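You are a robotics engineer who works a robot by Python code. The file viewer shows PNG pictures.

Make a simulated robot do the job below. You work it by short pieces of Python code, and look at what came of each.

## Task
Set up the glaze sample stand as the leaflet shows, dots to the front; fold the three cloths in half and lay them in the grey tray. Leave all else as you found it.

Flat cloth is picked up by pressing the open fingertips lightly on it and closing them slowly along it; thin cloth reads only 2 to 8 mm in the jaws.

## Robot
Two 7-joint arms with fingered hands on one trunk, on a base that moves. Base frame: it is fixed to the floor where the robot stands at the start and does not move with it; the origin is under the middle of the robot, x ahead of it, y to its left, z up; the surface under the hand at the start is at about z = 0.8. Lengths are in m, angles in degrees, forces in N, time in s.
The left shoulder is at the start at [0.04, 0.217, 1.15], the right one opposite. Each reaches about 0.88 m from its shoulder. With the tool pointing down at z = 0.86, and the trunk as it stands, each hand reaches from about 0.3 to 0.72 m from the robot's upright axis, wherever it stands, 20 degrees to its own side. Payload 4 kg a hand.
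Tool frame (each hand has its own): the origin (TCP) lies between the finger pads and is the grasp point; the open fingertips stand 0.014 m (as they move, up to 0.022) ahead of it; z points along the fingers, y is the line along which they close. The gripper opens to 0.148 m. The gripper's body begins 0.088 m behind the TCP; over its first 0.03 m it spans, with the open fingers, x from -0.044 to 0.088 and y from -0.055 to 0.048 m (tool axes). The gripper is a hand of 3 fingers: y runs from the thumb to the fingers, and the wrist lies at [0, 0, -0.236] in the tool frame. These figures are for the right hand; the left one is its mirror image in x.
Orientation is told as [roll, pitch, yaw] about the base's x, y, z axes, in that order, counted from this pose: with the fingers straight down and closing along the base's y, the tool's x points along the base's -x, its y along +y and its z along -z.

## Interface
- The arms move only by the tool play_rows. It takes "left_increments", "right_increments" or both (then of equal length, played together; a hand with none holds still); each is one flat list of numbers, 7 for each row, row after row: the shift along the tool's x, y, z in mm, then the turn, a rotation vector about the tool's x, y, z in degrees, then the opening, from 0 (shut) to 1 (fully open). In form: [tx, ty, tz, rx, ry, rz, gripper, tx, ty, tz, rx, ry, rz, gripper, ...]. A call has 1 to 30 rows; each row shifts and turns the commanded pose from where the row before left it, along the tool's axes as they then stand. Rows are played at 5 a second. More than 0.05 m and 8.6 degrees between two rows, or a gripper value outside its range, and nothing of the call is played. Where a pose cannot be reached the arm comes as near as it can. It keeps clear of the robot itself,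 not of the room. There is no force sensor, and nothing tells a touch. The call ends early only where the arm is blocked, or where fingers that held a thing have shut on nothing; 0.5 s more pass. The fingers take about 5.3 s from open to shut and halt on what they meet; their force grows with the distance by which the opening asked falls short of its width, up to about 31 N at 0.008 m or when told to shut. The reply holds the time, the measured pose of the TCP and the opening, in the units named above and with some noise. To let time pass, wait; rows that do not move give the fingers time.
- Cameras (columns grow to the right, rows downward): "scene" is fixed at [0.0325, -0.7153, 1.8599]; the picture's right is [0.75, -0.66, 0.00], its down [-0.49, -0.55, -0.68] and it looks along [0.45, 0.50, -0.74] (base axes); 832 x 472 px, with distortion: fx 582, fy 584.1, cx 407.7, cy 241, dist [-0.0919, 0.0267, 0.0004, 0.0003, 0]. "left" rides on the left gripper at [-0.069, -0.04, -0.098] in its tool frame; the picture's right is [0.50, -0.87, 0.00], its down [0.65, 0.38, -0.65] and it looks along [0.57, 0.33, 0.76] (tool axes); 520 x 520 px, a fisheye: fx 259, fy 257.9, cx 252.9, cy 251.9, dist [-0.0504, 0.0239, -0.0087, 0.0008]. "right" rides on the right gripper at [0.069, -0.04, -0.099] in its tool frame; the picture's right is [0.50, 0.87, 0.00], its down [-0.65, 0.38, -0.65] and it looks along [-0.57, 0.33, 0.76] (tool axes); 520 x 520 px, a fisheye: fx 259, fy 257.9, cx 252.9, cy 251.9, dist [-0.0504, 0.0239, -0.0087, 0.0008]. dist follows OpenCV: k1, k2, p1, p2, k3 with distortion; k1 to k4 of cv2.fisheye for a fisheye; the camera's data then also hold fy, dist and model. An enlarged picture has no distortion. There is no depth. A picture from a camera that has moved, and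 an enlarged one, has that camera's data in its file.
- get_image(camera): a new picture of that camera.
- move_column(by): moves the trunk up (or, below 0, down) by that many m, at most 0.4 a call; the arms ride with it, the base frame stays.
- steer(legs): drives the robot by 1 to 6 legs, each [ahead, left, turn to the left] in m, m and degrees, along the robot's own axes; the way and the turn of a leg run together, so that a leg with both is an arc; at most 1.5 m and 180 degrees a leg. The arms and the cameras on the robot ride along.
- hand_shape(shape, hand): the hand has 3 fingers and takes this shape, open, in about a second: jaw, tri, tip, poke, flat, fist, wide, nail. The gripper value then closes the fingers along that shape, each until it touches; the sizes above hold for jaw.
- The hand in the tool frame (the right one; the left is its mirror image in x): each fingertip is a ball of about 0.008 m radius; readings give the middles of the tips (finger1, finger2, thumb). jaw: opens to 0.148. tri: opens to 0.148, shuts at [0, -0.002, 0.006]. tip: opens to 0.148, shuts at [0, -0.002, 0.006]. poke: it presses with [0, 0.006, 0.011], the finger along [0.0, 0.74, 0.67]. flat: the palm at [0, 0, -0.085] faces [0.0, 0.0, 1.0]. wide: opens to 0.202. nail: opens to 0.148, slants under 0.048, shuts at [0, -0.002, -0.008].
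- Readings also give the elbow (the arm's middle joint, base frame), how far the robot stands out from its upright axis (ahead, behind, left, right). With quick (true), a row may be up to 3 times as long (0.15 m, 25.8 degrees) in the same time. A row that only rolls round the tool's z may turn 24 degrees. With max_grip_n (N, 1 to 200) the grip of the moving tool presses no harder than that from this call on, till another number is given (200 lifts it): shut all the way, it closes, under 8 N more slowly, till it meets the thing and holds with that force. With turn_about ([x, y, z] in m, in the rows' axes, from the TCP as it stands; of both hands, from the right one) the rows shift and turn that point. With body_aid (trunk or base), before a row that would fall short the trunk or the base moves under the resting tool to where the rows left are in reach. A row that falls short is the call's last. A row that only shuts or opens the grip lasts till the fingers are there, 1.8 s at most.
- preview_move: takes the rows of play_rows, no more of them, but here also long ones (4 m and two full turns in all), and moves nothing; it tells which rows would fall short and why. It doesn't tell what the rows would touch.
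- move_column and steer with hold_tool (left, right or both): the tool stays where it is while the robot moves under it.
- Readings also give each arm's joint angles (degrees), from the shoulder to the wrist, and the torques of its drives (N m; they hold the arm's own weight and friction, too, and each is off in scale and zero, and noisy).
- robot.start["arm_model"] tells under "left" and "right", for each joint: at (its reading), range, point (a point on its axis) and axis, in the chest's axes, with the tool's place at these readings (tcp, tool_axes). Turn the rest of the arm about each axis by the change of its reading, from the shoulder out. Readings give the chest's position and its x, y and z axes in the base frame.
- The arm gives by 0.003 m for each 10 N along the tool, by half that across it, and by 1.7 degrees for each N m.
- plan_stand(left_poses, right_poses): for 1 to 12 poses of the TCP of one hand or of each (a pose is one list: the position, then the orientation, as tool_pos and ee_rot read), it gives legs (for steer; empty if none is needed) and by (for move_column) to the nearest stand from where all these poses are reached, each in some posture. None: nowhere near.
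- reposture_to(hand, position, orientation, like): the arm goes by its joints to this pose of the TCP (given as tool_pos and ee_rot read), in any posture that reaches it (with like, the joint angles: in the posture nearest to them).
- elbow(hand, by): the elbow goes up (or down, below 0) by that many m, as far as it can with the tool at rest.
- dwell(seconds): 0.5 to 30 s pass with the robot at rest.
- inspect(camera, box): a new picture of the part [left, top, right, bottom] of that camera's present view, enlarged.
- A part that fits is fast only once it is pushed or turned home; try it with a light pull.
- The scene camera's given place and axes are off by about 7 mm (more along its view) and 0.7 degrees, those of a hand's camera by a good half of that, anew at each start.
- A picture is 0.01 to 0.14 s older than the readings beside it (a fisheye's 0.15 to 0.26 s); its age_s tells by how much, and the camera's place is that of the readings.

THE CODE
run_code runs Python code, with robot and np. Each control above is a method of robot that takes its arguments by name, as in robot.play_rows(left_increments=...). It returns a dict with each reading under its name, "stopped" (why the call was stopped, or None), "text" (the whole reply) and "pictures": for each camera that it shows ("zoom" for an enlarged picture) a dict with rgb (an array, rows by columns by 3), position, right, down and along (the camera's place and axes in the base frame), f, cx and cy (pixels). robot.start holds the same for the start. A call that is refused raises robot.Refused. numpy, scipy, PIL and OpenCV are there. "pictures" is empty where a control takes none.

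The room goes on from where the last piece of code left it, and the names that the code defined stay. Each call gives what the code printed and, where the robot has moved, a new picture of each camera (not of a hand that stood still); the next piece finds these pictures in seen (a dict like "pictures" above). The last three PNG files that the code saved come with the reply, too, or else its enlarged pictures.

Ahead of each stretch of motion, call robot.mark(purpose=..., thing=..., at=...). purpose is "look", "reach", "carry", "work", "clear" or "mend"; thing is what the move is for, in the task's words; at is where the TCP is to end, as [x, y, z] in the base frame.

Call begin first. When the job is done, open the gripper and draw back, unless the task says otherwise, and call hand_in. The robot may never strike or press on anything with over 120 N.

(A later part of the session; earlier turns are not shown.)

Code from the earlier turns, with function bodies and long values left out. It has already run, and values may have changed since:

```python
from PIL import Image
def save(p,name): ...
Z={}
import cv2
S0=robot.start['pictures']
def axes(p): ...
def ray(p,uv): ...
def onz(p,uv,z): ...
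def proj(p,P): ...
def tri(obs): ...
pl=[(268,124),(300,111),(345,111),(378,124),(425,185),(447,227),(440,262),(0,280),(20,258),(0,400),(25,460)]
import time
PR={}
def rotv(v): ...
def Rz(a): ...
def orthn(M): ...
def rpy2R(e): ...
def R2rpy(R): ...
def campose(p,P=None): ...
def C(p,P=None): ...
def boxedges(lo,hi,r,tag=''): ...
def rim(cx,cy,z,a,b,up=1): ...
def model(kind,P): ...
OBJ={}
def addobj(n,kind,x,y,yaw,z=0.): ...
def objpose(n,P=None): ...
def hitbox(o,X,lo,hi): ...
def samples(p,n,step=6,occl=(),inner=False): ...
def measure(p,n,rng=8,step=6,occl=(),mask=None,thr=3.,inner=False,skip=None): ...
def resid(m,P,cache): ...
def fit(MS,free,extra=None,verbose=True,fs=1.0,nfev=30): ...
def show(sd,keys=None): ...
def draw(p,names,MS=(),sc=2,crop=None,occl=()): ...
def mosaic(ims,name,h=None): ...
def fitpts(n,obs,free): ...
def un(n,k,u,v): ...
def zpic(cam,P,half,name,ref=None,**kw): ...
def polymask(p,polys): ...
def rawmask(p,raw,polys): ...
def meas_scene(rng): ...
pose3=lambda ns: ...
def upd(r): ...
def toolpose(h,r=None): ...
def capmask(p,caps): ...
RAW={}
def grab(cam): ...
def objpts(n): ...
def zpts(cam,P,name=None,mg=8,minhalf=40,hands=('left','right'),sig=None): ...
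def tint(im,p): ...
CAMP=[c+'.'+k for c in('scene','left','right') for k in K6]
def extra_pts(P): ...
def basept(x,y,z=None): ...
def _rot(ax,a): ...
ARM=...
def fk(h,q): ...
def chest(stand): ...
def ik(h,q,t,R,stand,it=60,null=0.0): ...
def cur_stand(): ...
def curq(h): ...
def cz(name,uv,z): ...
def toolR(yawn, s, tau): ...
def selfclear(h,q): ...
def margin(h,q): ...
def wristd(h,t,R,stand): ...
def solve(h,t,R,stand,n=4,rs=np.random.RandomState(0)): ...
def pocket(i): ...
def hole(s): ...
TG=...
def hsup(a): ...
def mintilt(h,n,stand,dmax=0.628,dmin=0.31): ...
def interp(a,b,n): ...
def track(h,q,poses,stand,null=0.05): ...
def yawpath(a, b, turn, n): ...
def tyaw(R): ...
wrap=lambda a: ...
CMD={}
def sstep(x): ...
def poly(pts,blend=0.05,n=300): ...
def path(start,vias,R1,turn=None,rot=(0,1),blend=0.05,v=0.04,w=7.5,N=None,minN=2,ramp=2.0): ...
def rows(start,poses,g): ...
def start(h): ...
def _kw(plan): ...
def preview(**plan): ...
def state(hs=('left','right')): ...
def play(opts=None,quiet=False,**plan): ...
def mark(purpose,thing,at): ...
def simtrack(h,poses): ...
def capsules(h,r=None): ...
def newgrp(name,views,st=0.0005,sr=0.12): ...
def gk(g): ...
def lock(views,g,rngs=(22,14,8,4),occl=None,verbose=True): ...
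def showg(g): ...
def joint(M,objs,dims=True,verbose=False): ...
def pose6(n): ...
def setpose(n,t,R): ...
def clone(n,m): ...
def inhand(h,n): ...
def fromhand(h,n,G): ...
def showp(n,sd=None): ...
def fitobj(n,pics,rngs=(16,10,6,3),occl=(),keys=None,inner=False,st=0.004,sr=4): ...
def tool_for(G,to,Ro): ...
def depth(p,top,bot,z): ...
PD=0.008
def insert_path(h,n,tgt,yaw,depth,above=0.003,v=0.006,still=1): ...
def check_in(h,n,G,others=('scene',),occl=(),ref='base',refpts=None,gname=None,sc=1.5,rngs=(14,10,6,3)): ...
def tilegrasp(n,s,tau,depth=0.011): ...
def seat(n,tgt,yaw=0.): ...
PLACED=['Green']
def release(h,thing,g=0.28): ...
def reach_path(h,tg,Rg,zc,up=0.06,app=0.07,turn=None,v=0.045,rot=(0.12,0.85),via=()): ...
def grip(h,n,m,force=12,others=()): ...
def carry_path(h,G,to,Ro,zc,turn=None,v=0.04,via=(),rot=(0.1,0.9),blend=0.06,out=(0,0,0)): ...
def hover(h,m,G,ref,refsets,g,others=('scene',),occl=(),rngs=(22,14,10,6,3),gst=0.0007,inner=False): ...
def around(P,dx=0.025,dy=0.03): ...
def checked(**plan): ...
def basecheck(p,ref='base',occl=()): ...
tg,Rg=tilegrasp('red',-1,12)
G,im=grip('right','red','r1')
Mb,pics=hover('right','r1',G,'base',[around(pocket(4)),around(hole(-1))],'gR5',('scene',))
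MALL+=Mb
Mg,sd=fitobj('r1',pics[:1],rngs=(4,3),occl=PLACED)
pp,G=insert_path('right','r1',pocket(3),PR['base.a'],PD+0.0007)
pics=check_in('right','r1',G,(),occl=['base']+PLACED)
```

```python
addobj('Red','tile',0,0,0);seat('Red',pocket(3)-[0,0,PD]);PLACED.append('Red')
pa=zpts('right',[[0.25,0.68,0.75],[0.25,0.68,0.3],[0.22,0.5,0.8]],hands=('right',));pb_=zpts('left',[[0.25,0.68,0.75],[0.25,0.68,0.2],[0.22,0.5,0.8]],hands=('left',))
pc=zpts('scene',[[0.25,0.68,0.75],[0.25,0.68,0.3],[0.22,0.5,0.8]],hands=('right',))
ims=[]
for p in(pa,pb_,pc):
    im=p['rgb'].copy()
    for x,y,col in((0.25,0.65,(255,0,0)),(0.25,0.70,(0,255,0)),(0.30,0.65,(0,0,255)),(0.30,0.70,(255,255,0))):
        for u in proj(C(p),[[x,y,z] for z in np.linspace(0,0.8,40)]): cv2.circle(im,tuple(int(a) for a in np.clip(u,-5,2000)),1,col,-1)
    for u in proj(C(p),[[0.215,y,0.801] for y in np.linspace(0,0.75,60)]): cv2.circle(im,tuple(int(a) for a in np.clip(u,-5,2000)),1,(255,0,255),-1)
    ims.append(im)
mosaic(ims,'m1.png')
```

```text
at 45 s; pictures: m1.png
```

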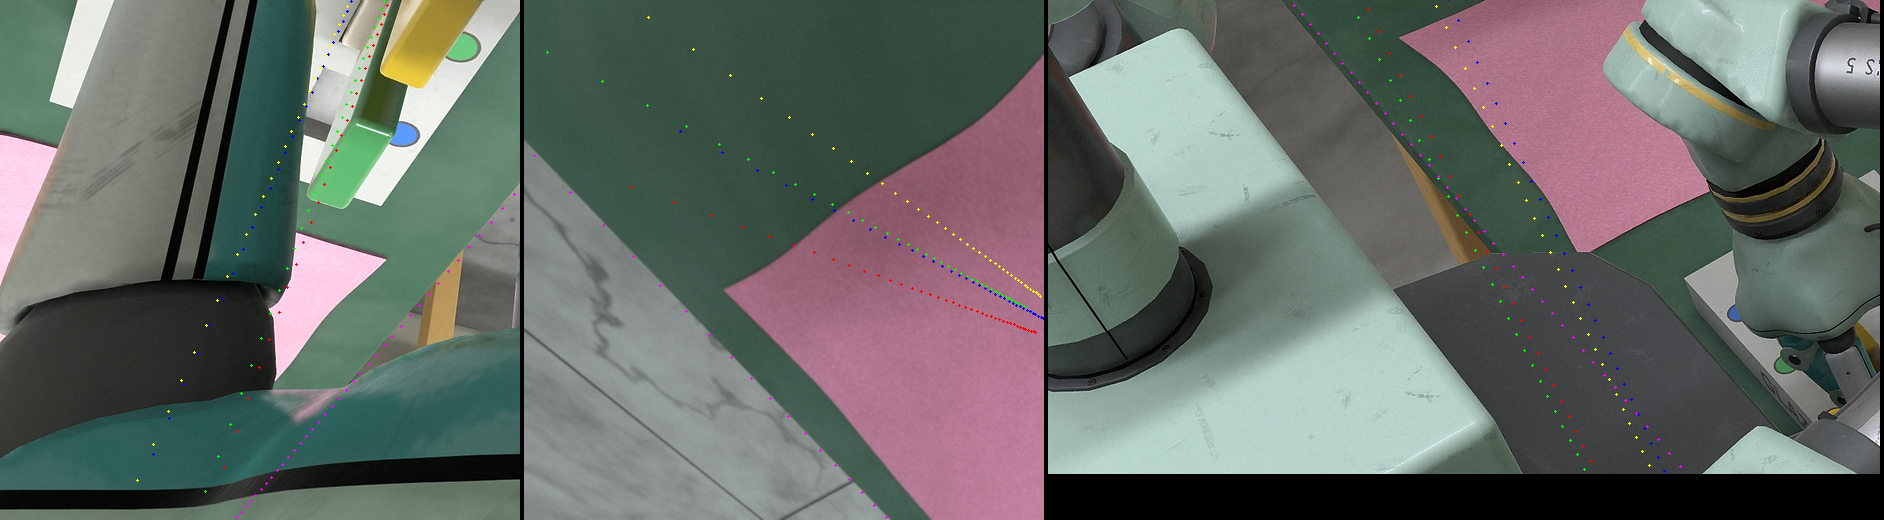

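```python
def solveb(h,t,R,stand,dmax=0.632):
    d=wristd(h,t,R,stand)
    if d>dmax or d<0.28: return None
    best=None;c,Q=chest(stand);rs=np.random.RandomState(1)
    for k in range(4):
        q=ARM[h]['q0'].copy();q[6]=(-1.5,1.5,0,2.5)[k]
        if k>1: q[:6]+=rs.uniform(-.4,.4,6)
        q,e=ik(h,q,t,R,stand,40,0.3)
        if e>1e-3 or q[5]<0: continue
        el=(c+Q@fk(h,q)[2][3])[2];sc_=min(margin(h,q)/400,selfclear(h,q),el-0.96)
        if best is None or sc_>best[0]: best=(sc_,q,d)
        if sc_>0.03: break
    return best
def fmt(b): return 'x' if b is None else f'{b[0]:.3f} d{b[2]:.2f} {np.degrees(b[1]).round().astype(int).tolist()}'
TG.update({'postL':hole(-1)+[0,0,.07]})
def options(h,n,st,stp=None,taus=range(-50,51,5),yo=0):
    stp=stp or st;out=[]
    for tau in sorted(taus,key=abs):
        tg=objpose(n)[0]+[0,0,0.054 if OBJ[n]=='tile' else 0.092]
        if wristd(h,tg,toolR(PR[n+'.a']+yo,1,tau),st)>0.632: continue
        for s in(1,-1):
            Rg=toolR(PR[n+'.a']+yo,s,tau);a=None
            for f in(0,np.pi):
                Rp=toolR(f,s,tau)
                if not 0.285<wristd(h,TG[n],Rp,stp)<0.632: continue
                b=solveb(h,TG[n],Rp,stp)
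                if b is None or b[0]<0.012: continue
                a=a or solveb(h,tg,Rg,st)
                if a is None or a[0]<0.012: continue
                out.append(f'   {n} s{s} tau{tau} yaw{np.degrees(wrap(tyaw(Rg))):.0f}->{np.degrees(wrap(tyaw(Rp))):.0f} pick {fmt(a)} place {fmt(b)}')
        if out: return out
    return out
t0=time.time()
for a,y,y1 in[(-60,0.32,0.05),(-60,0.38,0.05),(-75,0.36,0.12),(-75,0.42,0.12),(-90,0.41,0.2)]:
    st=(0.215-hsup(a)-0.012,y,a,0.0);st1=(st[0],y1,a,0);print(np.round(st,3))
    for o in options('left','blue',st1,st)+options('left','brown',st)+options('left','postL',st)+options('left','postL',st,yo=np.pi/2)+options('left','black',st)+options('left','orange',st): print(o)
print(time.time()-t0)
```

```text
yaw-65->-90 pick 0.075 d0.63 [78, 62, -80, 39, -91, 64, -142] place 0.034 d0.33 [79, 55, -88, 131, -148, 77, -59]
   postL s1 tau35 yaw-65->90 pick 0.075 d0.63 [78, 62, -80, 39, -91, 64, -142] place 0.066 d0.58 [98, 12, -120, 65, -105, 128, 60]
   postL s-1 tau35 yaw115->90 pick 0.092 d0.63 [77, 62, -79, 39, -92, 64, 38] place 0.034 d0.33 [73, 54, -80, 131, -150, 82, 116]
   postL s-1 tau35 yaw115->-90 pick 0.092 d0.63 [77, 62, -79, 39, -92, 64, 38] place 0.064 d0.58 [99, 12, -121, 65, -104, 127, -120]
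   postL s1 tau45 yaw25->90 pick 0.066 d0.63 [90, 40, -120, 39, -137, 83, -17] place 0.043 d0.61 [96, 4, -130, 50, -108, 142, 41]
   postL s-1 tau45 yaw-155->-90 pick 0.029 d0.63 [88, 41, -112, 39, -145, 86, 160] place 0.039 d0.61 [96, 4, -132, 50, -106, 141, -139]
   orange s1 tau20 yaw-61->90 pick 0.045 d0.63 [76, 72, -86, 36, -93, 77, -154] place 0.063 d0.39 [110, 45, -108, 119, -106, 118, 91]
   orange s-1 tau20 yaw119->-90 pick 0.085 d0.63 [75, 72, -85, 36, -94, 78, 26] place 0.063 d0.39 [110, 45, -109, 119, -105, 117, -89]
[ -0.008   0.38  -60.      0.   ]
   postL s1 tau45 yaw-65->-90 pick 0.082 d0.63 [72, 58, -73, 40, -87, 52, -139] place 0.017 d0.36 [78, 50, -92, 124, -157, 65, -50]
   postL s-1 tau45 yaw115->90 pick 0.094 d0.63 [72, 58, -72, 40, -87, 52, 41] place 0.015 d0.36 [65, 49, -74, 124, -158, 74, 117]
   orange s1 tau25 yaw-61->90 pick 0.063 d0.63 [74, 70, -83, 40, -92, 71, -147] place 0.086 d0.46 [110, 34, -113, 102, -103, 120, 82]
   orange s-1 tau25 yaw119->-90 pick 0.094 d0.63 [74, 70, -83, 40, -92, 71, 33] place 0.084 d0.46 [110, 33, -113, 102, -102, 119, -98]
[  0.017   0.36  -75.      0.   ]
   blue s-1 tau-30 yaw74->90 pick 0.080 d0.63 [85, 69, -110, 38, -132, 107, -4] place 0.017 d0.30 [82, 54, -98, 137, -114, 116, 120]
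   brown s1 tau-30 yaw-175->-90 pick 0.098 d0.62 [74, 79, -93, 41, -119, 64, 123] place 0.089 d0.50 [94, 30, -111, 90, -104, 115, -87]
   brown s-1 tau-30 yaw5->90 pick 0.098 d0.62 [75, 79, -95, 41, -118, 63, -57] place 0.091 d0.50 [94, 30, -111, 90, -105, 115, 92]
   postL s1 tau20 yaw-65->-90 pick 0.089 d0.62 [83, 76, -88, 43, -102, 79, -137] place 0.040 d0.34 [89, 60, -95, 128, -136, 88, -60]
   postL s1 tau20 yaw-65->90 pick 0.089 d0.62 [83, 76, -88, 43, -102, 79, -137] place 0.094 d0.50 [99, 39, -109, 91, -109, 113, 88]
   postL s-1 tau20 yaw115->90 pick 0.103 d0.62 [82, 76, -86, 43, -103, 80, 43] place 0.040 d0.34 [84, 60, -89, 128, -138, 92, 117]
   postL s-1 tau20 yaw115->-90 pick 0.103 d0.62 [82, 76, -86, 43, -103, 80, 43] place 0.092 d0.50 [99, 39, -110, 91, -108, 112, -92]
   postL s1 tau20 yaw25->-90 pick 0.090 d0.63 [92, 63, -106, 38, -125, 92, -39] place 0.040 d0.34 [89, 60, -95, 128, -136, 88, -60]
   postL s1 tau20 yaw25->90 pick 0.090 d0.63 [92, 63, -106, 38, -125, 92, -39] place 0.094 d0.50 [99, 39, -109, 91, -109, 113, 88]
   postL s-1 tau20 yaw-155->90 pick 0.079 d0.63 [90, 63, -102, 38, -129, 94, 140] place 0.040 d0.34 [84, 60, -89, 128, -138, 92, 117]
   postL s-1 tau20 yaw-155->-90 pick 0.079 d0.63 [90, 63, -102, 38, -129, 94, 140] place 0.092 d0.50 [99, 39, -110, 91, -108, 112, -92]
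   orange s1 tau5 yaw-61->90 pick 0.057 d0.62 [73, 86, -88, 41, -103, 90, -149] place 0.019 d0.31 [103, 67, -93, 136, -115, 117, 106]
   orange s-1 tau5 yaw119->-90 pick 0.098 d0.62 [73, 86, -87, 41, -103, 90, 31] place 0.019 d0.31 [106, 67, -96, 136, -114, 115, -73]
[  0.017   0.42  -75.      0.   ]
   blue s-1 tau-15 yaw74->90 pick 0.100 d0.62 [85, 76, -103, 42, -123, 101, -6] place 0.016 d0.30 [84, 54, -95, 138, -122, 111, 123]
   brown s1 tau-35 yaw-175->-90 pick 0.094 d0.63 [76, 72, -94, 40, -126, 62, 133] place 0.075 d0.58 [94, 18, -117, 64, -103, 124, -108]
   brown s-1 tau-35 yaw5->90 pick 0.095 d0.63 [78, 72, -99, 40, -124, 62, -47] place 0.077 d0.58 [93, 18, -116, 64, -103, 125, 72]
   postL s1 tau25 yaw-65->-90 pick 0.090 d0.63 [82, 69, -87, 38, -99, 73, -134] place 0.061 d0.38 [89, 55, -96, 120, -137, 81, -59]
   postL s1 tau25 yaw-65->90 pick 0.090 d0.63 [82, 69, -87, 38, -99, 73, -134] place 0.082 d0.57 [98, 26, -114, 67, -107, 120, 70]
   postL s-1 tau25 yaw115->90 pick 0.090 d0.63 [81, 69, -85, 38, -100, 73, 46] place 0.061 d0.38 [84, 55, -89, 120, -139, 86, 118]
   postL s-1 tau25 yaw115->-90 pick 0.090 d0.63 [81, 69, -85, 38, -100, 73, 46] place 0.080 d0.57 [98, 26, -115, 67, -106, 119, -109]
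   postL s1 tau40 yaw25->-90 pick 0.072 d0.63 [91, 51, -118, 38, -135, 88, -20] place 0.019 d0.34 [83, 61, -96, 129, -157, 73, -45]
   postL s1 tau40 yaw25->90 pick 0.072 d0.63 [91, 51, -118, 38, -135, 88, -20] place 0.048 d0.63 [94, 12, -128, 40, -110, 143, 40]
   postL s-1 tau40 yaw-155->90 pick 0.034 d0.63 [88, 52, -110, 38, -142, 91, 158] place 0.014 d0.34 [67, 61, -76, 129, -158, 81, 125]
   postL s-1 tau40 yaw-155->-90 pick 0.034 d0.63 [88, 52, -110, 38, -142, 91, 158] place 0.044 d0.63 [95, 12, -129, 40, -108, 142, -140]
   orange s1 tau10 yaw-61->-90 pick 0.074 d0.62 [75, 83, -88, 43, -101, 84, -142] place 0.018 d0.30 [102, 67, -92, 137, -122, 106, -68]
   orange s1 tau10 yaw-61->90 pick 0.074 d0.62 [75, 83, -88, 43, -101, 84, -142] place 0.057 d0.38 [107, 56, -102, 121, -111, 115, 100]
   orange s-1 tau10 yaw119->90 pick 0.104 d0.62 [74, 83, -87, 43, -102, 84, 38] place 0.018 d0.30 [98, 67, -87, 137, -123, 108, 111]
   orange s-1 tau10 yaw119->-90 pick 0.104 d0.62 [74, 83, -87, 43, -102, 84, 38] place 0.057 d0.38 [108, 56, -103, 121, -110, 114, -79]
[  0.048   0.41  -90.      0.   ]
   blue s-1 tau-35 yaw74->90 pick 0.061 d0.62 [78, 83, -103, 47, -140, 114, 2] place 0.020 d0.31 [74, 62, -90, 136, -111, 117, 125]
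   brown s1 tau-20 yaw-175->-90 pick 0.091 d0.63 [69, 93, -98, 38, -99, 68, 113] place 0.102 d0.45 [93, 49, -104, 103, -110, 109, -72]
   brown s1 tau-20 yaw-175->90 pick 0.091 d0.63 [69, 93, -98, 38, -99, 68, 113] place 0.013 d0.29 [74, 63, -85, 139, -152, 102, 135]
   brown s-1 tau-20 yaw5->90 pick 0.091 d0.63 [69, 93, -97, 38, -99, 68, -67] place 0.102 d0.45 [91, 49, -103, 103, -111, 110, 107]
   brown s-1 tau-20 yaw5->-90 pick 0.091 d0.63 [69, 93, -97, 38, -99, 68, -67] place 0.013 d0.29 [85, 63, -98, 139, -149, 95, -39]
   postL s1 tau10 yaw-65->-90 pick 0.090 d0.62 [79, 88, -85, 44, -109, 91, -136] place 0.050 d0.36 [91, 68, -94, 124, -130, 97, -63]
   postL s1 tau10 yaw-65->90 pick 0.090 d0.62 [79, 88, -85, 44, -109, 91, -136] place 0.096 d0.44 [96, 58, -101, 106, -117, 109, 101]
   postL s-1 tau10 yaw115->90 pick 0.106 d0.62 [78, 88, -84, 44, -110, 91, 44] place 0.050 d0.36 [87, 68, -90, 124, -131, 100, 116]
   postL s-1 tau10 yaw115->-90 pick 0.106 d0.62 [78, 88, -84, 44, -110, 91, 44] place 0.096 d0.44 [97, 58, -103, 106, -116, 108, -78]
   postL s1 tau10 yaw25->-90 pick 0.095 d0.62 [88, 82, -94, 42, -126, 100, -45] place 0.050 d0.36 [91, 68, -94, 124, -130, 97, -63]
   postL s1 tau10 yaw25->90 pick 0.095 d0.62 [88, 82, -94, 42, -126, 100, -45] place 0.096 d0.44 [96, 58, -101, 106, -117, 109, 101]
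   postL s-1 tau10 yaw-155->90 pick 0.092 d0.62 [86, 82, -92, 42, -127, 100, 135] place 0.050 d0.36 [87, 68, -90, 124, -131, 100, 116]
   postL s-1 tau10 yaw-155->-90 pick 0.092 d0.62 [86, 82, -92, 42, -127, 100, 135] place 0.096 d0.44 [97, 58, -103, 106, -116, 108, -78]
   black s1 tau0 yaw-124->-90 pick 0.042 d0.63 [68, 87, -84, 36, -107, 96, 155] place 0.050 d0.36 [106, 69, -97, 124, -119, 113, -72]
   black s1 tau0 yaw-124->90 pick 0.042 d0.63 [68, 87, -84, 36, -107, 96, 155] place 0.050 d0.36 [104, 69, -95, 124, -119, 115, 108]
   black s-1 tau0 yaw56->90 pick 0.085 d0.63 [71, 87, -87, 36, -106, 95, -25] place 0.050 d0.36 [104, 69, -95, 124, -119, 115, 108]
   black s-1 tau0 yaw56->-90 pick 0.085 d0.63 [71, 87, -87, 36, -106, 95, -25] place 0.050 d0.36 [106, 69, -97, 124, -119, 113, -72]
   orange s1 tau-10 yaw-61->-90 pick 0.047 d0.63 [55, 94, -86, 35, -99, 100, -153] place 0.018 d0.30 [104, 76, -93, 137, -114, 123, -70]
   orange s-1 tau-10 yaw119->90 pick 0.083 d0.63 [58, 94, -88, 35, -100, 100, 27] place 0.018 d0.30 [101, 76, -90, 137, -115, 125, 109]
1.8034536838531494
at 45 s; pictures: none, as the robot has not moved
```

```python
t0,Ra=start('right');park=np.array([0.41,-0.24,1.03]);Rp=rpy2R([0,0,45])
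pp=path((t0,Ra),[t0-Ra[:,2]*0.04+[0,0,0.06],park],Rp,rot=(0.15,1),blend=0.06,v=0.045)
checked(right=(pp,0.3))
release('right','red glaze tile')
mark('clear','red glaze tile',park);play(right=(pp,0.3))
def twist(a,b):
    th=np.radians(b[2]-a[2]);d=Rz(-np.radians(a[2]))[:2,:2]@(np.array(b[:2])-a[:2])
    if abs(th)<1e-6: return [d[0],d[1],0.]
    V=np.array([[np.sin(th),-(1-np.cos(th))],[1-np.cos(th),np.sin(th)]])/th;v=np.linalg.solve(V,d);return [v[0],v[1],np.degrees(th)]
def arc(a,leg,f):
    th=np.radians(leg[2])*f;v=np.array(leg[:2])*f
    V=np.eye(2) if abs(th)<1e-6 else np.array([[np.sin(th),-(1-np.cos(th))],[1-np.cos(th),np.sin(th)]])/th
    d=Rz(np.radians(a[2]))[:2,:2]@V@v;return (a[0]+d[0],a[1]+d[1],a[2]+np.degrees(th))
def legs_for(way):
    L=[]
    for a,b in zip(way[:-1],way[1:]):
        l=twist(a,b);L.append([round(float(x),4) for x in l]);print('leg',L[-1],'gap',[round(0.215-arc(a,l,f)[0]-hsup(arc(a,l,f)[2]),3) for f in np.linspace(0,1,9)])
    return L
print(cur_stand())
L=legs_for([cur_stand()[:3],(-0.045,0.08,-40),(0.04,0.19,-90)])
```

```text
sim right: margin 16 selfclear 0.012 err 0.0000 q [ 116.   51. -102.  118. -107.  110.   75.]
preview 12 rows: every row is in reach
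right fingertips at the last pose, as now bent (base frame): [[0.401, -0.24, 1.026], [0.409, -0.231, 1.027], [0.421, -0.252, 1.024]]
right [ 0.4106 -0.2403  1.0302] [0.1, 0.0, 45.0] open 0.0448 q [105.4, 51.9, -86.7, 119.1, -116.3, 122.1, 71.6] elbow [0.28, -0.485, 1.218] err [ 0.6 -0.3  0.2] [ 0.07  0.07 -0.  ]
   tips [[26.5, 14.4, 6.6], [-26.1, 14.6, 6.2], [-0.1, -30.8, 5.6]] tq [12.33, -4.39, 4.37, -1.21, 0.15, 0.44, 0.11]
t 49.3 base [0.0001, 0.0037, 0.1] chest [0.0047, 0.0006, 1.1496] stopped None
(np.float64(-0.0004000000000000002), np.float64(0.0006), np.float64(0.0), np.float64(0.00039999999999995595))
leg [-0.0705, 0.0606, -40.0] gap [np.float64(-0.005), np.float64(-0.001), np.float64(0.002), np.float64(0.006), np.float64(0.01), np.float64(0.015), np.float64(0.019), np.float64(0.024), np.float64(0.029)]
leg [-0.0658, 0.1275, -50.0] gap [np.float64(0.029), np.float64(0.028), np.float64(0.028), np.float64(0.027), np.float64(0.026), np.float64(0.025), np.float64(0.023), np.float64(0.022), np.float64(0.02)]
at 49 s; pictures: scene, right
```

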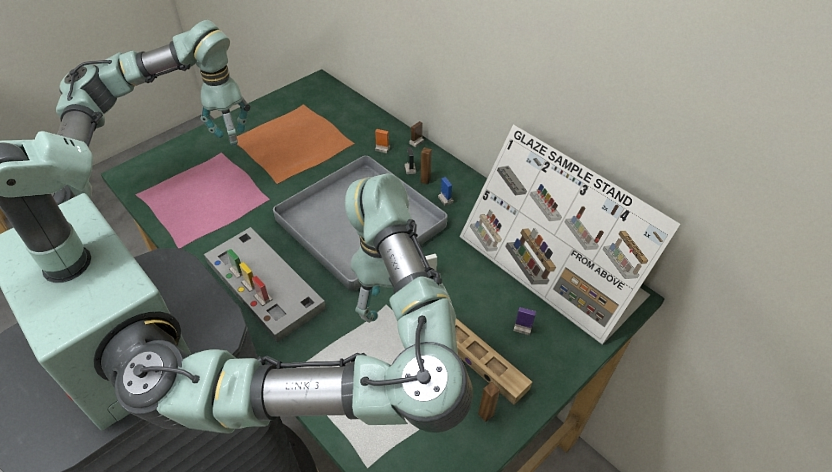

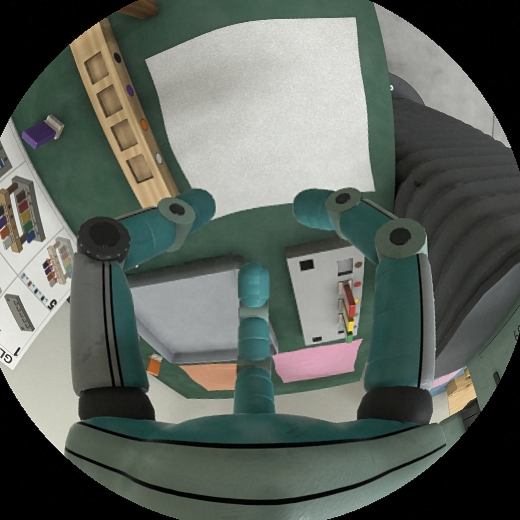

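```python
sd=joint(MALL,['blue','black','orange','brown','green','red','purple','yellow','white','postL','postR','base','shelf']);show(sd,pose3(['base','blue'])+CAMP+['zt'])
L=legs_for([cur_stand()[:3],(-0.055,0.075,-38),(0.04,0.19,-90)])
mark('reach','blue glaze tile',objpose('blue')[0]+[0,0,0.054])
r=upd(robot.steer(legs=L));CMD.clear();print(r['text'])
```

```text
base.x=344.28(0.44) base.y=112.10(0.38) base.a=-0.06(0.08) blue.x=849.03(0.61) blue.y=26.84(0.84) blue.a=-16.19(0.59) scene.tx=1.65(1.40) scene.ty=2.01(1.54) scene.tz=5.08(1.21) scene.rx=-0.38(0.05) scene.ry=0.57(0.07) scene.rz=0.70(0.06) left.tx=-0.73(0.99) left.ty=6.34(1.16) left.tz=6.42(1.13) left.rx=-0.01(0.11) left.ry=-0.09(0.13) left.rz=0.46(0.10) right.tx=-1.03(0.44) right.ty=0.18(1.01) right.tz=2.34(0.97) right.rx=0.05(0.08) right.ry=0.09(0.09) right.rz=-0.16(0.08) zt=801.04(1.36)
leg [-0.0773, 0.0535, -38.0] gap [np.float64(-0.005), np.float64(-0.0), np.float64(0.005), np.float64(0.01), np.float64(0.015), np.float64(0.02), np.float64(0.026), np.float64(0.032), np.float64(0.038)]
leg [-0.0639, 0.1406, -52.0] gap [np.float64(0.038), np.float64(0.036), np.float64(0.034), np.float64(0.033), np.float64(0.03), np.float64(0.028), np.float64(0.025), np.float64(0.023), np.float64(0.02)]
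time: 54.6
left_tool_pos: [0.5382, -0.1463, 1.002]
left_ee_rot: [0.0, 0.1, 31.4]
left_opening: 0.0403
left_shape: jaw
left_fingertips: [[-0.0246, 0.0144, 0.0067], [0.0247, 0.0138, 0.0062], [-0.0008, -0.0275, 0.0059]]
left_joint angles: [94.3, 62.2, -79.4, 95.9, -134.0, 130.9, -3.4]
left_joint torques: [20.56, -1.73, 6.97, 0.28, 0.01, -0.06, -0.12]
left_elbow: [0.567, 0.127, 1.171]
right_tool_pos: [-0.0818, -0.3169, 1.0305]
right_ee_rot: [0.1, 0.0, -23.4]
right_opening: 0.0448
right_shape: jaw
right_fingertips: [[0.0265, 0.0144, 0.0066], [-0.0261, 0.0146, 0.0062], [-0.0001, -0.0308, 0.0056]]
right_joint angles: [105.4, 51.9, -86.6, 119.3, -116.2, 122.1, 71.7]
right_joint torques: [12.46, -3.29, 4.19, -2.33, 0.11, 0.42, 0.04]
right_elbow: [-0.358, -0.286, 1.218]
trunk travel left (down, up): [-0.321, 0.185]
robot x, y, heading: [-0.0099, 0.1528, -68.2]
stands out: [0.55, 0.28, 0.6, 0.55]
chest position: [-0.0072, 0.1482, 1.1496]
chest axes: [[0.3687, -0.9295, -0.0037], [0.9295, 0.3687, -0.0003], [0.0016, -0.0033, 1.0]]
stopped in leg 2: the robot was blocked; the commanded pose is now the measured one
at 55 s; pictures: scene, right, left
```

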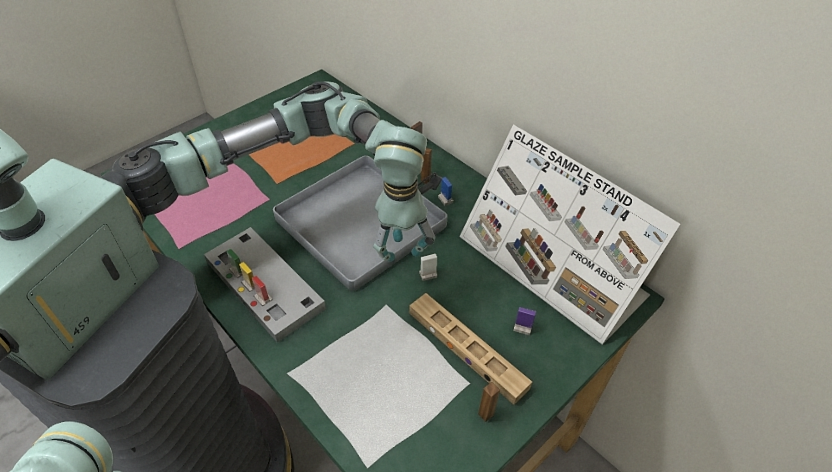

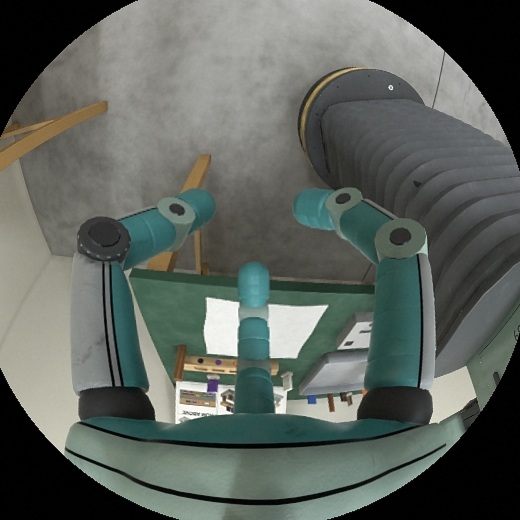

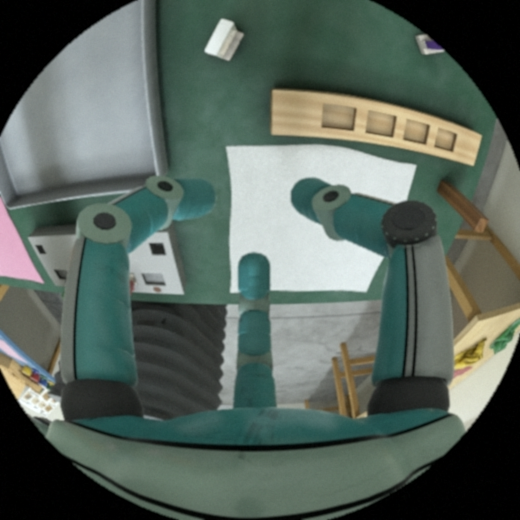

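```python
for c in ('scene','right','left'): grab(c)
print(cur_stand())
p1=zpts('scene',[[0.3,0.3,0.8],[0.1,0.0,0.6],[0.0,0.3,1.05]],hands=('left',));p2=zpts('right',[[0.22,0.0,0.8],[0.22,0.4,0.8],[0.1,0.2,0.95],[0.1,0.1,0.6]],hands=('right',))
save(p1,'m1.png');mosaic([cv2.resize(p2['rgb'],None,fx=1.6,fy=1.6)],'m2.png')
ps=zpts('scene',objpts('base'),hands=('left',));basecheck(ps)
ps=zpts('scene',objpts('shelf'),hands=('left',));basecheck(ps,'shelf',['postR'])
for pos in [[0.76,0.217,0.86],[0.8,0.217,0.86],[0.82,0.217,0.86],[0.84,0.217,0.86]]:
    r=robot.plan_stand(left_poses=[pos+[0,0,0]]); print('L',pos,r['legs'],r['by'])
```

```text
(np.float64(-0.00908045467878077), np.float64(0.1529406634768829), np.float64(-68.36351133479312), np.float64(0.00039999999999995595))
bb@z103:538/0.07
shift of base [-0.01  0.12 -0.01]
bb@z104:463/0.09
shift of shelf [ 0.02  0.11 -0.06]
L [0.76, 0.217, 0.86] [] 0.0
L [0.8, 0.217, 0.86] [] 0.0
L [0.82, 0.217, 0.86] [[-0.075, 0.075, 0.0], [0.0, 0.0, -15.0]] -0.2
L [0.84, 0.217, 0.86] [[-0.075, 0.075, 0.0], [0.0, 0.0, -15.0]] -0.2
at 55 s; pictures: scene, m1.png, m2.png
```

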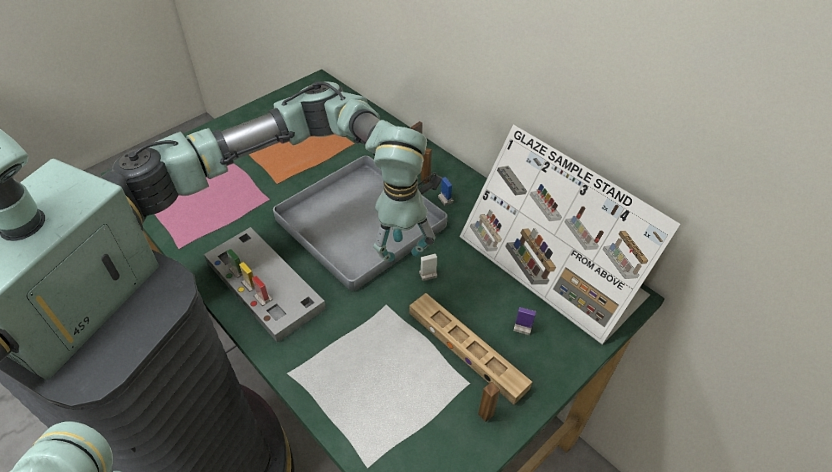

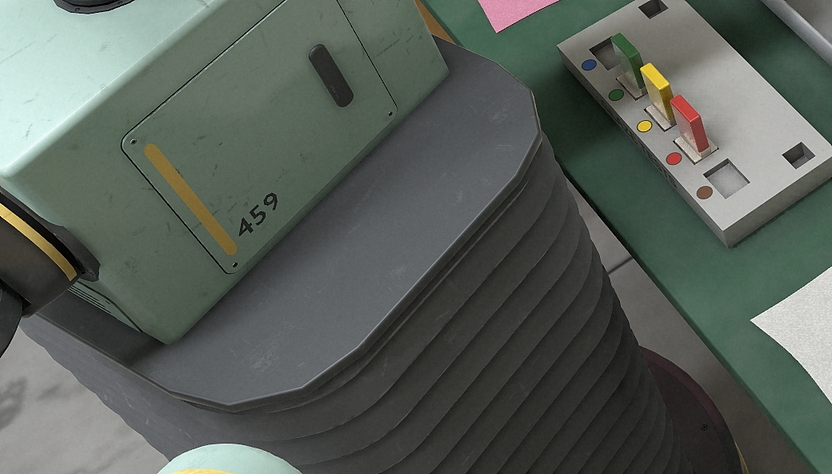

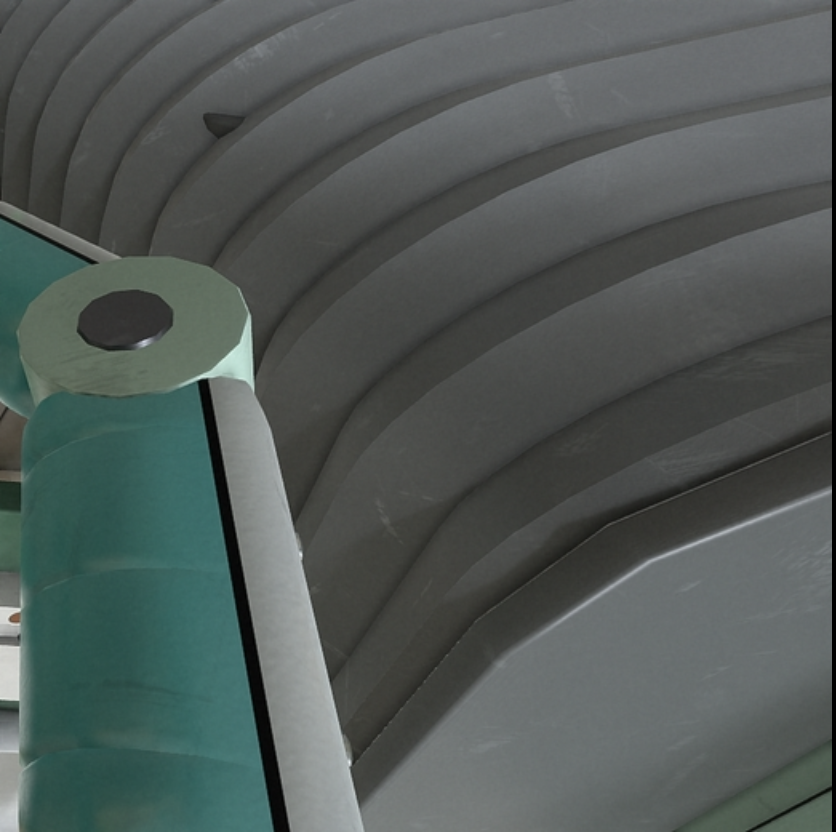

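```python
def torobot(X,st): return (X-[st[0],st[1],0])@Rz(np.radians(st[2]))
st=cur_stand()
o=[(443,38),(500,63),(533,95),(541,130),(522,165),(440,255),(350,358),(300,388),(228,404),(170,392),(75,335)]
for z in(1.0,1.02,1.04):
    print(z);print(torobot(onz(C(p1),o,z),st)[:,:2].T);print(onz(C(Z['body']),pl,z)[:,:2].T)
# silhouettes of bellows
def sil(p,uv):
    v=ray(C(p),uv)[0];o=C(p)['position'];n=np.array([-v[1],v[0],0]);n/=np.linalg.norm(n);d=n@(o-[st[0],st[1],0]);n*=np.sign(d)
    s=-(v[:2]@(o[:2]-st[:2]))/(v[:2]@v[:2])
    return round(np.degrees(np.arctan2(n[1],n[0]))-st[2]),round(abs(d),3),round((o+v*s)[2],2)
for uv in[(556,160),(580,215),(612,290),(640,360),(675,450),(25,325),(90,395),(160,450)]: print('scene',uv,sil(p1,uv))
for uv in[(226,310),(224,360),(220,400)]: print('left',uv,sil(RAW['left'],uv))
for uv in[(322,115),(325,150),(335,185),(365,245),(420,105),(470,130),(510,160)]: print('right',uv,sil(RAW['right'],uv))
```

```text
1.0
[[ 0.0483  0.1107  0.1581  0.1875  0.1966  0.1962  0.1981  0.1839  0.1486  0.1056  0.0091]
 [ 0.176   0.1753  0.1602  0.1346  0.1009  0.0099 -0.0821 -0.114  -0.1442 -0.1551 -0.1535]]
[[ 0.1334  0.1727  0.2147  0.2346  0.228   0.2153  0.1848 -0.1785 -0.1541 -0.218  -0.2178]
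 [ 0.1862  0.1794  0.1409  0.0932 -0.0292 -0.0978 -0.1322  0.171   0.1863  0.0245 -0.0549]]
1.02
[[ 0.0664  0.1273  0.1737  0.2024  0.2113  0.2108  0.2127  0.1988  0.1644  0.1224  0.0282]
 [ 0.1653  0.1646  0.1499  0.1249  0.092   0.0031 -0.0867 -0.1179 -0.1473 -0.158  -0.1565]]
[[ 0.1311  0.1695  0.2105  0.2299  0.2235  0.2111  0.1813 -0.1735 -0.1497 -0.212  -0.2118]
 [ 0.1651  0.1585  0.1208  0.0743 -0.0452 -0.1122 -0.1459  0.1503  0.1652  0.0072 -0.0703]]
1.04
[[ 0.0846  0.144   0.1892  0.2173  0.2259  0.2255  0.2274  0.2138  0.1801  0.1392  0.0472]
 [ 0.1547  0.154   0.1396  0.1152  0.0831 -0.0036 -0.0913 -0.1218 -0.1505 -0.1609 -0.1594]]
[[ 0.1288  0.1663  0.2063  0.2253  0.219   0.2068  0.1778 -0.1685 -0.1452 -0.2061 -0.2059]
 [ 0.1441  0.1376  0.1008  0.0554 -0.0613 -0.1266 -0.1595  0.1296  0.1441 -0.0101 -0.0858]]
scene (556, 160) (57, np.float64(0.216), np.float64(0.86))
scene (580, 215) (57, np.float64(0.216), np.float64(0.77))
scene (612, 290) (57, np.float64(0.214), np.float64(0.63))
scene (640, 360) (57, np.float64(0.211), np.float64(0.48))
scene (675, 450) (58, np.float64(0.205), np.float64(0.25))
scene (25, 325) (-98, np.float64(0.166), np.float64(1.01))
scene (90, 395) (-97, np.float64(0.172), np.float64(0.91))
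scene (160, 450) (-98, np.float64(0.168), np.float64(0.81))
left (226, 310) (-28, np.float64(0.229), np.float64(0.63))
left (224, 360) (-27, np.float64(0.233), np.float64(0.8))
left (220, 400) (-28, np.float64(0.229), np.float64(0.92))
right (322, 115) (44, np.float64(0.061), np.float64(-0.46))
right (325, 150) (29, np.float64(0.191), np.float64(0.05))
right (335, 185) (23, np.float64(0.239), np.float64(0.39))
right (365, 245) (22, np.float64(0.246), np.float64(0.7))
right (420, 105) (-107, np.float64(0.185), np.float64(0.48))
right (470, 130) (-108, np.float64(0.178), np.float64(0.69))
right (510, 160) (-110, np.float64(0.166), np.float64(0.83))
at 55 s; pictures: none, as the robot has not moved
```

```python
def standof(r):
    if r['legs'] is None: return None
    a=cur_stand()[:3]
    for l in r['legs']: a=arc(a,l,1)
    return np.round(a,3).tolist(),r['by']
for y in(0.1,0.217,0.35):
  for x in(0.80,0.81,0.82,0.83,0.84,0.85,0.86,0.87,0.88):
    r=robot.plan_stand(left_poses=[[x,y,0.9,0,0,0],[0.35,y,1.88,180,0,0]]); r2=robot.plan_stand(left_poses=[[x,y,0.9,0,0,0]]);print(x,y,standof(r),'  ',standof(r2))
```

```text
0.8 0.1 ([-0.009, 0.153, -68.364], 0.0)    ([0.019, 0.083, -83.364], -0.1)
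0.81 0.1 ([-0.009, 0.153, -68.364], 0.0)    ([0.019, 0.083, -83.364], -0.1)
0.82 0.1 ([-0.009, 0.153, -83.364], 0.0)    ([0.019, 0.083, -83.364], -0.1)
0.83 0.1 ([0.019, 0.083, -83.364], -0.1)    ([0.019, 0.083, -83.364], -0.1)
0.84 0.1 ([0.019, 0.083, -83.364], -0.1)    ([0.019, 0.083, -83.364], -0.1)
0.85 0.1 None    None
0.86 0.1 None    None
0.87 0.1 None    None
0.88 0.1 None    None
0.8 0.217 ([-0.009, 0.153, -68.364], 0.0)    ([-0.009, 0.153, -68.364], 0.0)
0.81 0.217 ([-0.009, 0.153, -68.364], 0.0)    ([-0.009, 0.153, -68.364], 0.0)
0.82 0.217 ([-0.009, 0.153, -68.364], 0.0)    ([-0.009, 0.153, -68.364], 0.0)
0.83 0.217 ([0.005, 0.32, -83.364], 0.0)    ([0.033, 0.25, -83.364], -0.2)
0.84 0.217 None    None
0.85 0.217 None    None
0.86 0.217 None    None
0.87 0.217 None    None
0.88 0.217 None    None
0.8 0.35 ([0.005, 0.32, -83.364], 0.0)    ([0.005, 0.32, -83.364], 0.0)
0.81 0.35 ([0.005, 0.32, -83.364], 0.0)    ([0.005, 0.32, -83.364], 0.0)
0.82 0.35 ([0.005, 0.32, -83.364], 0.0)    ([0.005, 0.32, -83.364], 0.0)
0.83 0.35 ([0.005, 0.32, -83.364], 0.0)    ([0.005, 0.32, -83.364], 0.0)
0.84 0.35 None    ([0.047, 0.417, -83.364], -0.2)
0.85 0.35 None    ([0.047, 0.417, -83.364], -0.2)
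0.86 0.35 None    None
0.87 0.35 None    None
0.88 0.35 None    None
at 55 s; pictures: scene
```

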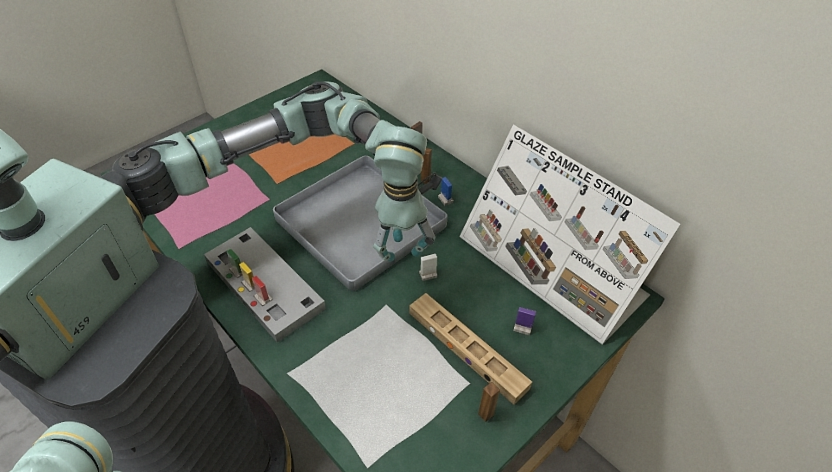

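```python
def placepose(n,Gt,GR,to,yaw):
    return tool_for((Gt,GR),to,Rz(yaw))
def shelfpk(i): return basept(0.035,(1.5-i)*0.052)+[0,0,0.098]
TO={'blue':pocket(0)-[0,0,PD],'brown':pocket(4)-[0,0,PD],'postL':hole(-1)-[0,0,.022],'postR':hole(1)-[0,0,.022]}
for i,n in enumerate(['white','orange','purple','black']): TO[n]=shelfpk(i)-[0,0,PD]
def postgrasp(n,k,tau,tx=0,depth=0.012,y0=0.001):
    R=toolR(PR[n+'.a']+k*np.pi/2,1,tau)@rotv([np.radians(tx),0,0]);t=objpose(n)[0]+[0,0,PR['P.h']-depth]
    return t-R[:,1]*y0,R
def options(h,n,st,stp=None,taus=range(-50,51,5),nmax=1,dmax=0.632):
    stp=stp or st;out=[];cnt=0
    for tau in sorted(taus,key=abs):
        k0=len(out)
        for s in((1,-1) if OBJ[n]=='tile' else range(4)):
            tg,Rg=tilegrasp(n,s,tau) if OBJ[n]=='tile' else postgrasp(n,s,tau)
            if wristd(h,tg,Rg,st)>dmax: continue
            to,Ro=objpose(n);G=(Rg.T@(to-tg),Rg.T@Ro);a=None
            for f in((0,np.pi) if OBJ[n]=='tile' else np.arange(4)*np.pi/2):
                tp,Rp=tool_for(G,TO[n],Rz(f))
                if not 0.285<wristd(h,tp,Rp,stp)<dmax: continue
                b=solveb(h,tp,Rp,stp,dmax)
                if b is None or b[0]<0.012: continue
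                a=a or solveb(h,tg,Rg,st,dmax)
                if a is None or a[0]<0.012: continue
                out.append(f'   {n} s{s} tau{tau} yaw{np.degrees(wrap(tyaw(Rg))):.0f}->{np.degrees(wrap(tyaw(Rp))):.0f} pick {fmt(a)} place {fmt(b)}')
        cnt+=len(out)>k0
        if cnt>=nmax: break
    return out
for a,y,y1 in[(-80,0.30,0.16),(-80,0.34,0.16),(-80,0.38,0.16),(-80,0.41,0.16)]:
    st=(-0.002,y,a,0.0);st1=(st[0],y1,a,0);print(np.round(st,3))
    for o in options('left','blue',st1,st)+options('left','brown',st)+options('left','postL',st)[:4]+options('left','black',st)+options('left','orange',st): print(o)
print(options('left','blue',cur_stand(),(-0.002,0.38,-80,0),nmax=3))
```

```text
[ -0.002   0.3   -80.      0.   ]
   brown s-1 tau-30 yaw3->88 pick 0.093 d0.63 [66, 91, -98, 39, -93, 51, -68] place 0.083 d0.42 [94, 45, -109, 111, -109, 116, 104]
   postL s2 tau-15 yaw115->90 pick 0.084 d0.63 [81, 83, -87, 35, -103, 87, 30] place 0.017 d0.30 [77, 75, -80, 137, -136, 98, 113]
   postL s2 tau-15 yaw115->-180 pick 0.084 d0.63 [81, 83, -87, 35, -103, 87, 30] place 0.032 d0.33 [112, 55, -123, 131, -129, 102, -147]
   postL s2 tau-15 yaw115->-90 pick 0.084 d0.63 [81, 83, -87, 35, -103, 87, 30] place 0.076 d0.41 [98, 59, -105, 114, -115, 112, -83]
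   postL s2 tau-15 yaw115->0 pick 0.084 d0.63 [81, 83, -87, 35, -103, 87, 30] place 0.063 d0.39 [74, 73, -75, 119, -113, 100, 4]
   black s-1 tau-10 yaw56->89 pick 0.095 d0.63 [77, 83, -91, 40, -117, 91, -23] place 0.038 d0.34 [110, 65, -102, 129, -116, 121, 101]
   black s-1 tau-10 yaw56->-91 pick 0.095 d0.63 [77, 83, -91, 40, -117, 91, -23] place 0.012 d0.29 [92, 81, -79, 139, -120, 109, -77]
   orange s-1 tau20 yaw120->-89 pick 0.097 d0.60 [87, 108, -107, 56, -85, 66, 32] place 0.018 d0.30 [105, 79, -96, 137, -113, 132, -87]
[ -0.002   0.34  -80.      0.   ]
   brown s-1 tau-30 yaw3->88 pick 0.086 d0.63 [67, 87, -94, 36, -99, 54, -66] place 0.091 d0.46 [95, 40, -111, 101, -108, 116, 98]
   postL s2 tau-20 yaw115->90 pick 0.090 d0.63 [79, 82, -86, 38, -98, 80, 36] place 0.026 d0.32 [77, 73, -80, 134, -139, 93, 114]
   postL s2 tau-20 yaw115->-180 pick 0.090 d0.63 [79, 82, -86, 38, -98, 80, 36] place 0.050 d0.36 [113, 47, -127, 124, -128, 100, -146]
   postL s2 tau-20 yaw115->-90 pick 0.090 d0.63 [79, 82, -86, 38, -98, 80, 36] place 0.094 d0.46 [100, 51, -109, 100, -111, 114, -91]
   postL s2 tau-20 yaw115->0 pick 0.090 d0.63 [79, 82, -86, 38, -98, 80, 36] place 0.089 d0.43 [75, 68, -76, 108, -108, 99, -2]
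   black s-1 tau-15 yaw55->89 pick 0.085 d0.63 [82, 76, -98, 36, -121, 92, -20] place 0.068 d0.39 [111, 58, -108, 117, -113, 121, 96]
   black s-1 tau-15 yaw55->-91 pick 0.085 d0.63 [82, 76, -98, 36, -121, 92, -20] place 0.020 d0.31 [92, 79, -80, 136, -122, 103, -75]
   orange s-1 tau10 yaw119->-89 pick 0.115 d0.61 [70, 98, -95, 48, -89, 75, 34] place 0.019 d0.31 [102, 79, -91, 136, -114, 125, -84]
[ -0.002   0.38  -80.      0.   ]
   brown s-1 tau-35 yaw3->88 pick 0.101 d0.62 [68, 85, -94, 43, -112, 52, -51] place 0.080 d0.52 [95, 32, -115, 85, -105, 121, 86]
   postL s2 tau-25 yaw115->90 pick 0.092 d0.63 [78, 81, -85, 39, -94, 73, 40] place 0.036 d0.34 [77, 70, -81, 130, -141, 88, 116]
   postL s2 tau-25 yaw115->-180 pick 0.092 d0.63 [78, 81, -85, 39, -94, 73, 40] place 0.043 d0.40 [113, 38, -130, 116, -126, 99, -147]
   postL s2 tau-25 yaw115->-90 pick 0.092 d0.63 [78, 81, -85, 39, -94, 73, 40] place 0.083 d0.52 [100, 42, -114, 84, -108, 118, -101]
   postL s2 tau-25 yaw115->0 pick 0.092 d0.63 [78, 81, -85, 39, -94, 73, 40] place 0.117 d0.47 [76, 64, -77, 97, -103, 98, -8]
   orange s-1 tau5 yaw119->-90 pick 0.094 d0.63 [70, 89, -88, 39, -101, 86, 33] place 0.028 d0.32 [103, 76, -91, 133, -115, 120, -83]
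[ -0.002   0.41  -80.      0.   ]
   blue s-1 tau-25 yaw72->89 pick 0.086 d0.63 [84, 74, -106, 36, -129, 101, -3] place 0.020 d0.31 [86, 57, -99, 136, -118, 117, 120]
   brown s-1 tau-35 yaw3->88 pick 0.090 d0.63 [71, 81, -95, 38, -113, 54, -52] place 0.076 d0.55 [95, 28, -117, 76, -105, 123, 79]
   brown s-1 tau-35 yaw3->-92 pick 0.090 d0.63 [71, 81, -95, 38, -113, 54, -52] place 0.012 d0.30 [77, 66, -94, 137, -159, 78, -42]
   postL s2 tau-30 yaw115->90 pick 0.098 d0.62 [76, 80, -84, 41, -89, 65, 43] place 0.042 d0.35 [74, 68, -80, 127, -145, 84, 118]
   postL s2 tau-30 yaw115->-180 pick 0.098 d0.62 [76, 80, -84, 41, -89, 65, 43] place 0.037 d0.43 [113, 32, -132, 109, -126, 99, -148]
   postL s2 tau-30 yaw115->-90 pick 0.098 d0.62 [76, 80, -84, 41, -89, 65, 43] place 0.072 d0.57 [99, 33, -118, 69, -106, 124, -113]
   postL s2 tau-30 yaw115->0 pick 0.098 d0.62 [76, 80, -84, 41, -89, 65, 43] place 0.142 d0.51 [76, 60, -77, 87, -98, 99, -15]
   orange s-1 tau5 yaw119->90 pick 0.085 d0.63 [73, 85, -89, 36, -104, 88, 33] place 0.012 d0.29 [102, 72, -90, 139, -124, 117, 108]
   orange s-1 tau5 yaw119->-90 pick 0.085 d0.63 [73, 85, -89, 36, -104, 88, 33] place 0.041 d0.35 [104, 72, -95, 128, -115, 118, -83]
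[]
at 55 s; pictures: none, as the robot has not moved
```

```python
st1=(-0.006,0.125,-80,0)
for o in options('left','blue',st1,(-0.005,0.39,-80,0),nmax=2): print(o)
L=legs_for([cur_stand()[:3],st1[:3]])
mark('mend','blue glaze tile',objpose('blue')[0]+[0,0,0.054])
r=upd(robot.steer(legs=L));CMD.clear();print(r['stopped'],cur_stand());state()
```

```text
blue s-1 tau-30 yaw72->88 pick 0.078 d0.62 [84, 77, -108, 41, -133, 102, -2] place 0.020 d0.31 [85, 58, -100, 136, -116, 118, 118]
   blue s-1 tau-35 yaw72->88 pick 0.073 d0.63 [83, 74, -110, 38, -135, 104, -2] place 0.030 d0.33 [87, 55, -104, 132, -112, 118, 116]
leg [0.0278, -0.0047, -11.6365] gap [np.float64(0.026), np.float64(0.028), np.float64(0.029), np.float64(0.032), np.float64(0.034), np.float64(0.036), np.float64(0.039), np.float64(0.042), np.float64(0.044)]
None (np.float64(-0.00487414131121295), np.float64(0.12452452753679695), np.float64(-80.13075705760005), np.float64(0.00039999999999995595))
left [ 0.4698 -0.2797  1.0019] [0.0, 0.1, 19.7] open 0.0403 q [94.3, 62.2, -79.4, 96.0, -134.0, 130.9, -3.4] elbow [0.553, -0.018, 1.171]
   tips [[-24.6, 14.4, 6.7], [24.7, 13.8, 6.2], [-0.8, -27.5, 5.9]] tq [20.38, -1.59, 6.76, 0.0, 0.01, -0.14, -0.18]
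right [-0.1719 -0.3207  1.0306] [0.1, 0.0, -35.1] open 0.0448 q [105.4, 52.0, -86.6, 119.3, -116.2, 122.1, 71.7] elbow [-0.436, -0.235, 1.218]
   tips [[26.5, 14.4, 6.6], [-26.1, 14.6, 6.2], [-0.1, -30.8, 5.6]] tq [13.43, -3.62, 4.53, -2.52, 0.15, 0.42, 0.05]
t 56.5 base [-0.0037, 0.1224, -80.0] chest [-0.004, 0.1195, 1.1496] stopped None
at 57 s; pictures: scene, right, left
```

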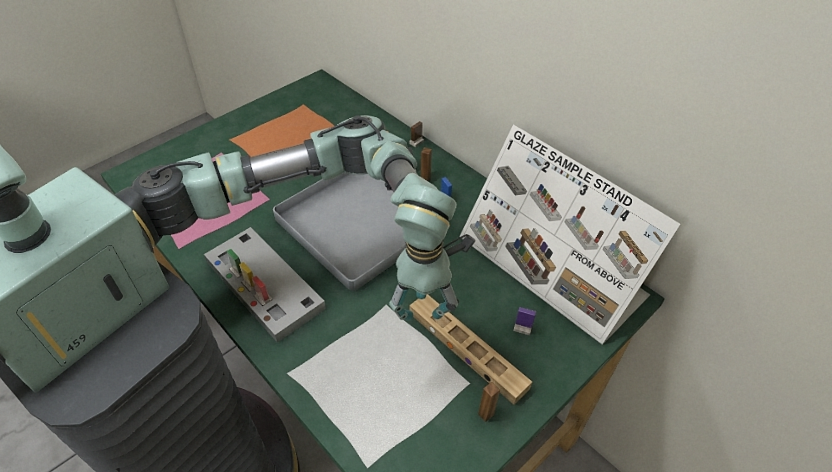

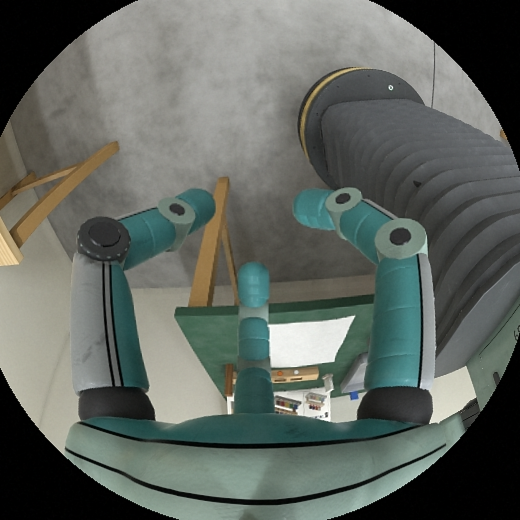

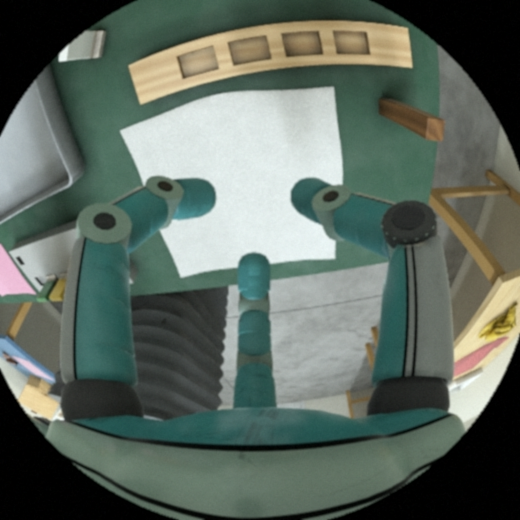

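```python
for c in ('scene','right','left'): grab(c)
t,R=objpose('shelf')
NV=[(zpts('left',t+np.array([[a,b,c] for a in(-.026,.026) for b in ys for c in(0,0.03)])@R.T,sig=2),'shelf') for ys in((0.15,0.03),(0.06,-0.06),(-0.03,-0.15))]+[(zpts('left',objpts('postR'),sig=2),'postR')]
newgrp('gL6',NV,0.003,0.3);M6=lock(NV,'gL6');showg('gL6')
sc=C(S0['scene'])
bl,br=onz(sc,[(460,237),(603,343)],PR['zt']);print(bl,br)
print(tri([(sc,(514,125)),(C(Z['z21']) if 0 else C(seen_r:=RAW['right']),(290,412))])[0])
for uv,b in(((514,125),bl),((680,223),br)):
    v=ray(sc,uv)[0];o=sc['position'];print(o+v*(b[1]-o[1])/v[1])
tg,Rg=tilegrasp('blue',-1,-30);print(tg,[tg-Rg[:,2]*d for d in(0.09,0.15,0.236)],tg+Rg@[-0.069,-0.04,-0.098])
```

```text
shelf@z108:124/0.13 shelf@z109:376/0.29 shelf@z110:162/0.24 postR@z111:137/0.19
gL6 [-1.67 -0.79  0.  ] [-0.03 -0.04 -0.07]
[ 0.7828 -0.0894  0.801 ] [ 0.7881 -0.5089  0.801 ]
[ 0.9447 -0.1615  0.9519]
[ 0.9343 -0.0894  1.0621]
[ 0.929  -0.5089  1.0695]
[0.8435 0.0286 0.8547] [array([ 0.826 , -0.0131,  0.9325]), array([ 0.8144, -0.0409,  0.9844]), array([ 0.7976, -0.0807,  1.0587])] [0.8792 0.0284 0.9759]
at 57 s; pictures: 286_zoom.png, 287_zoom.png, 288_zoom.png
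```

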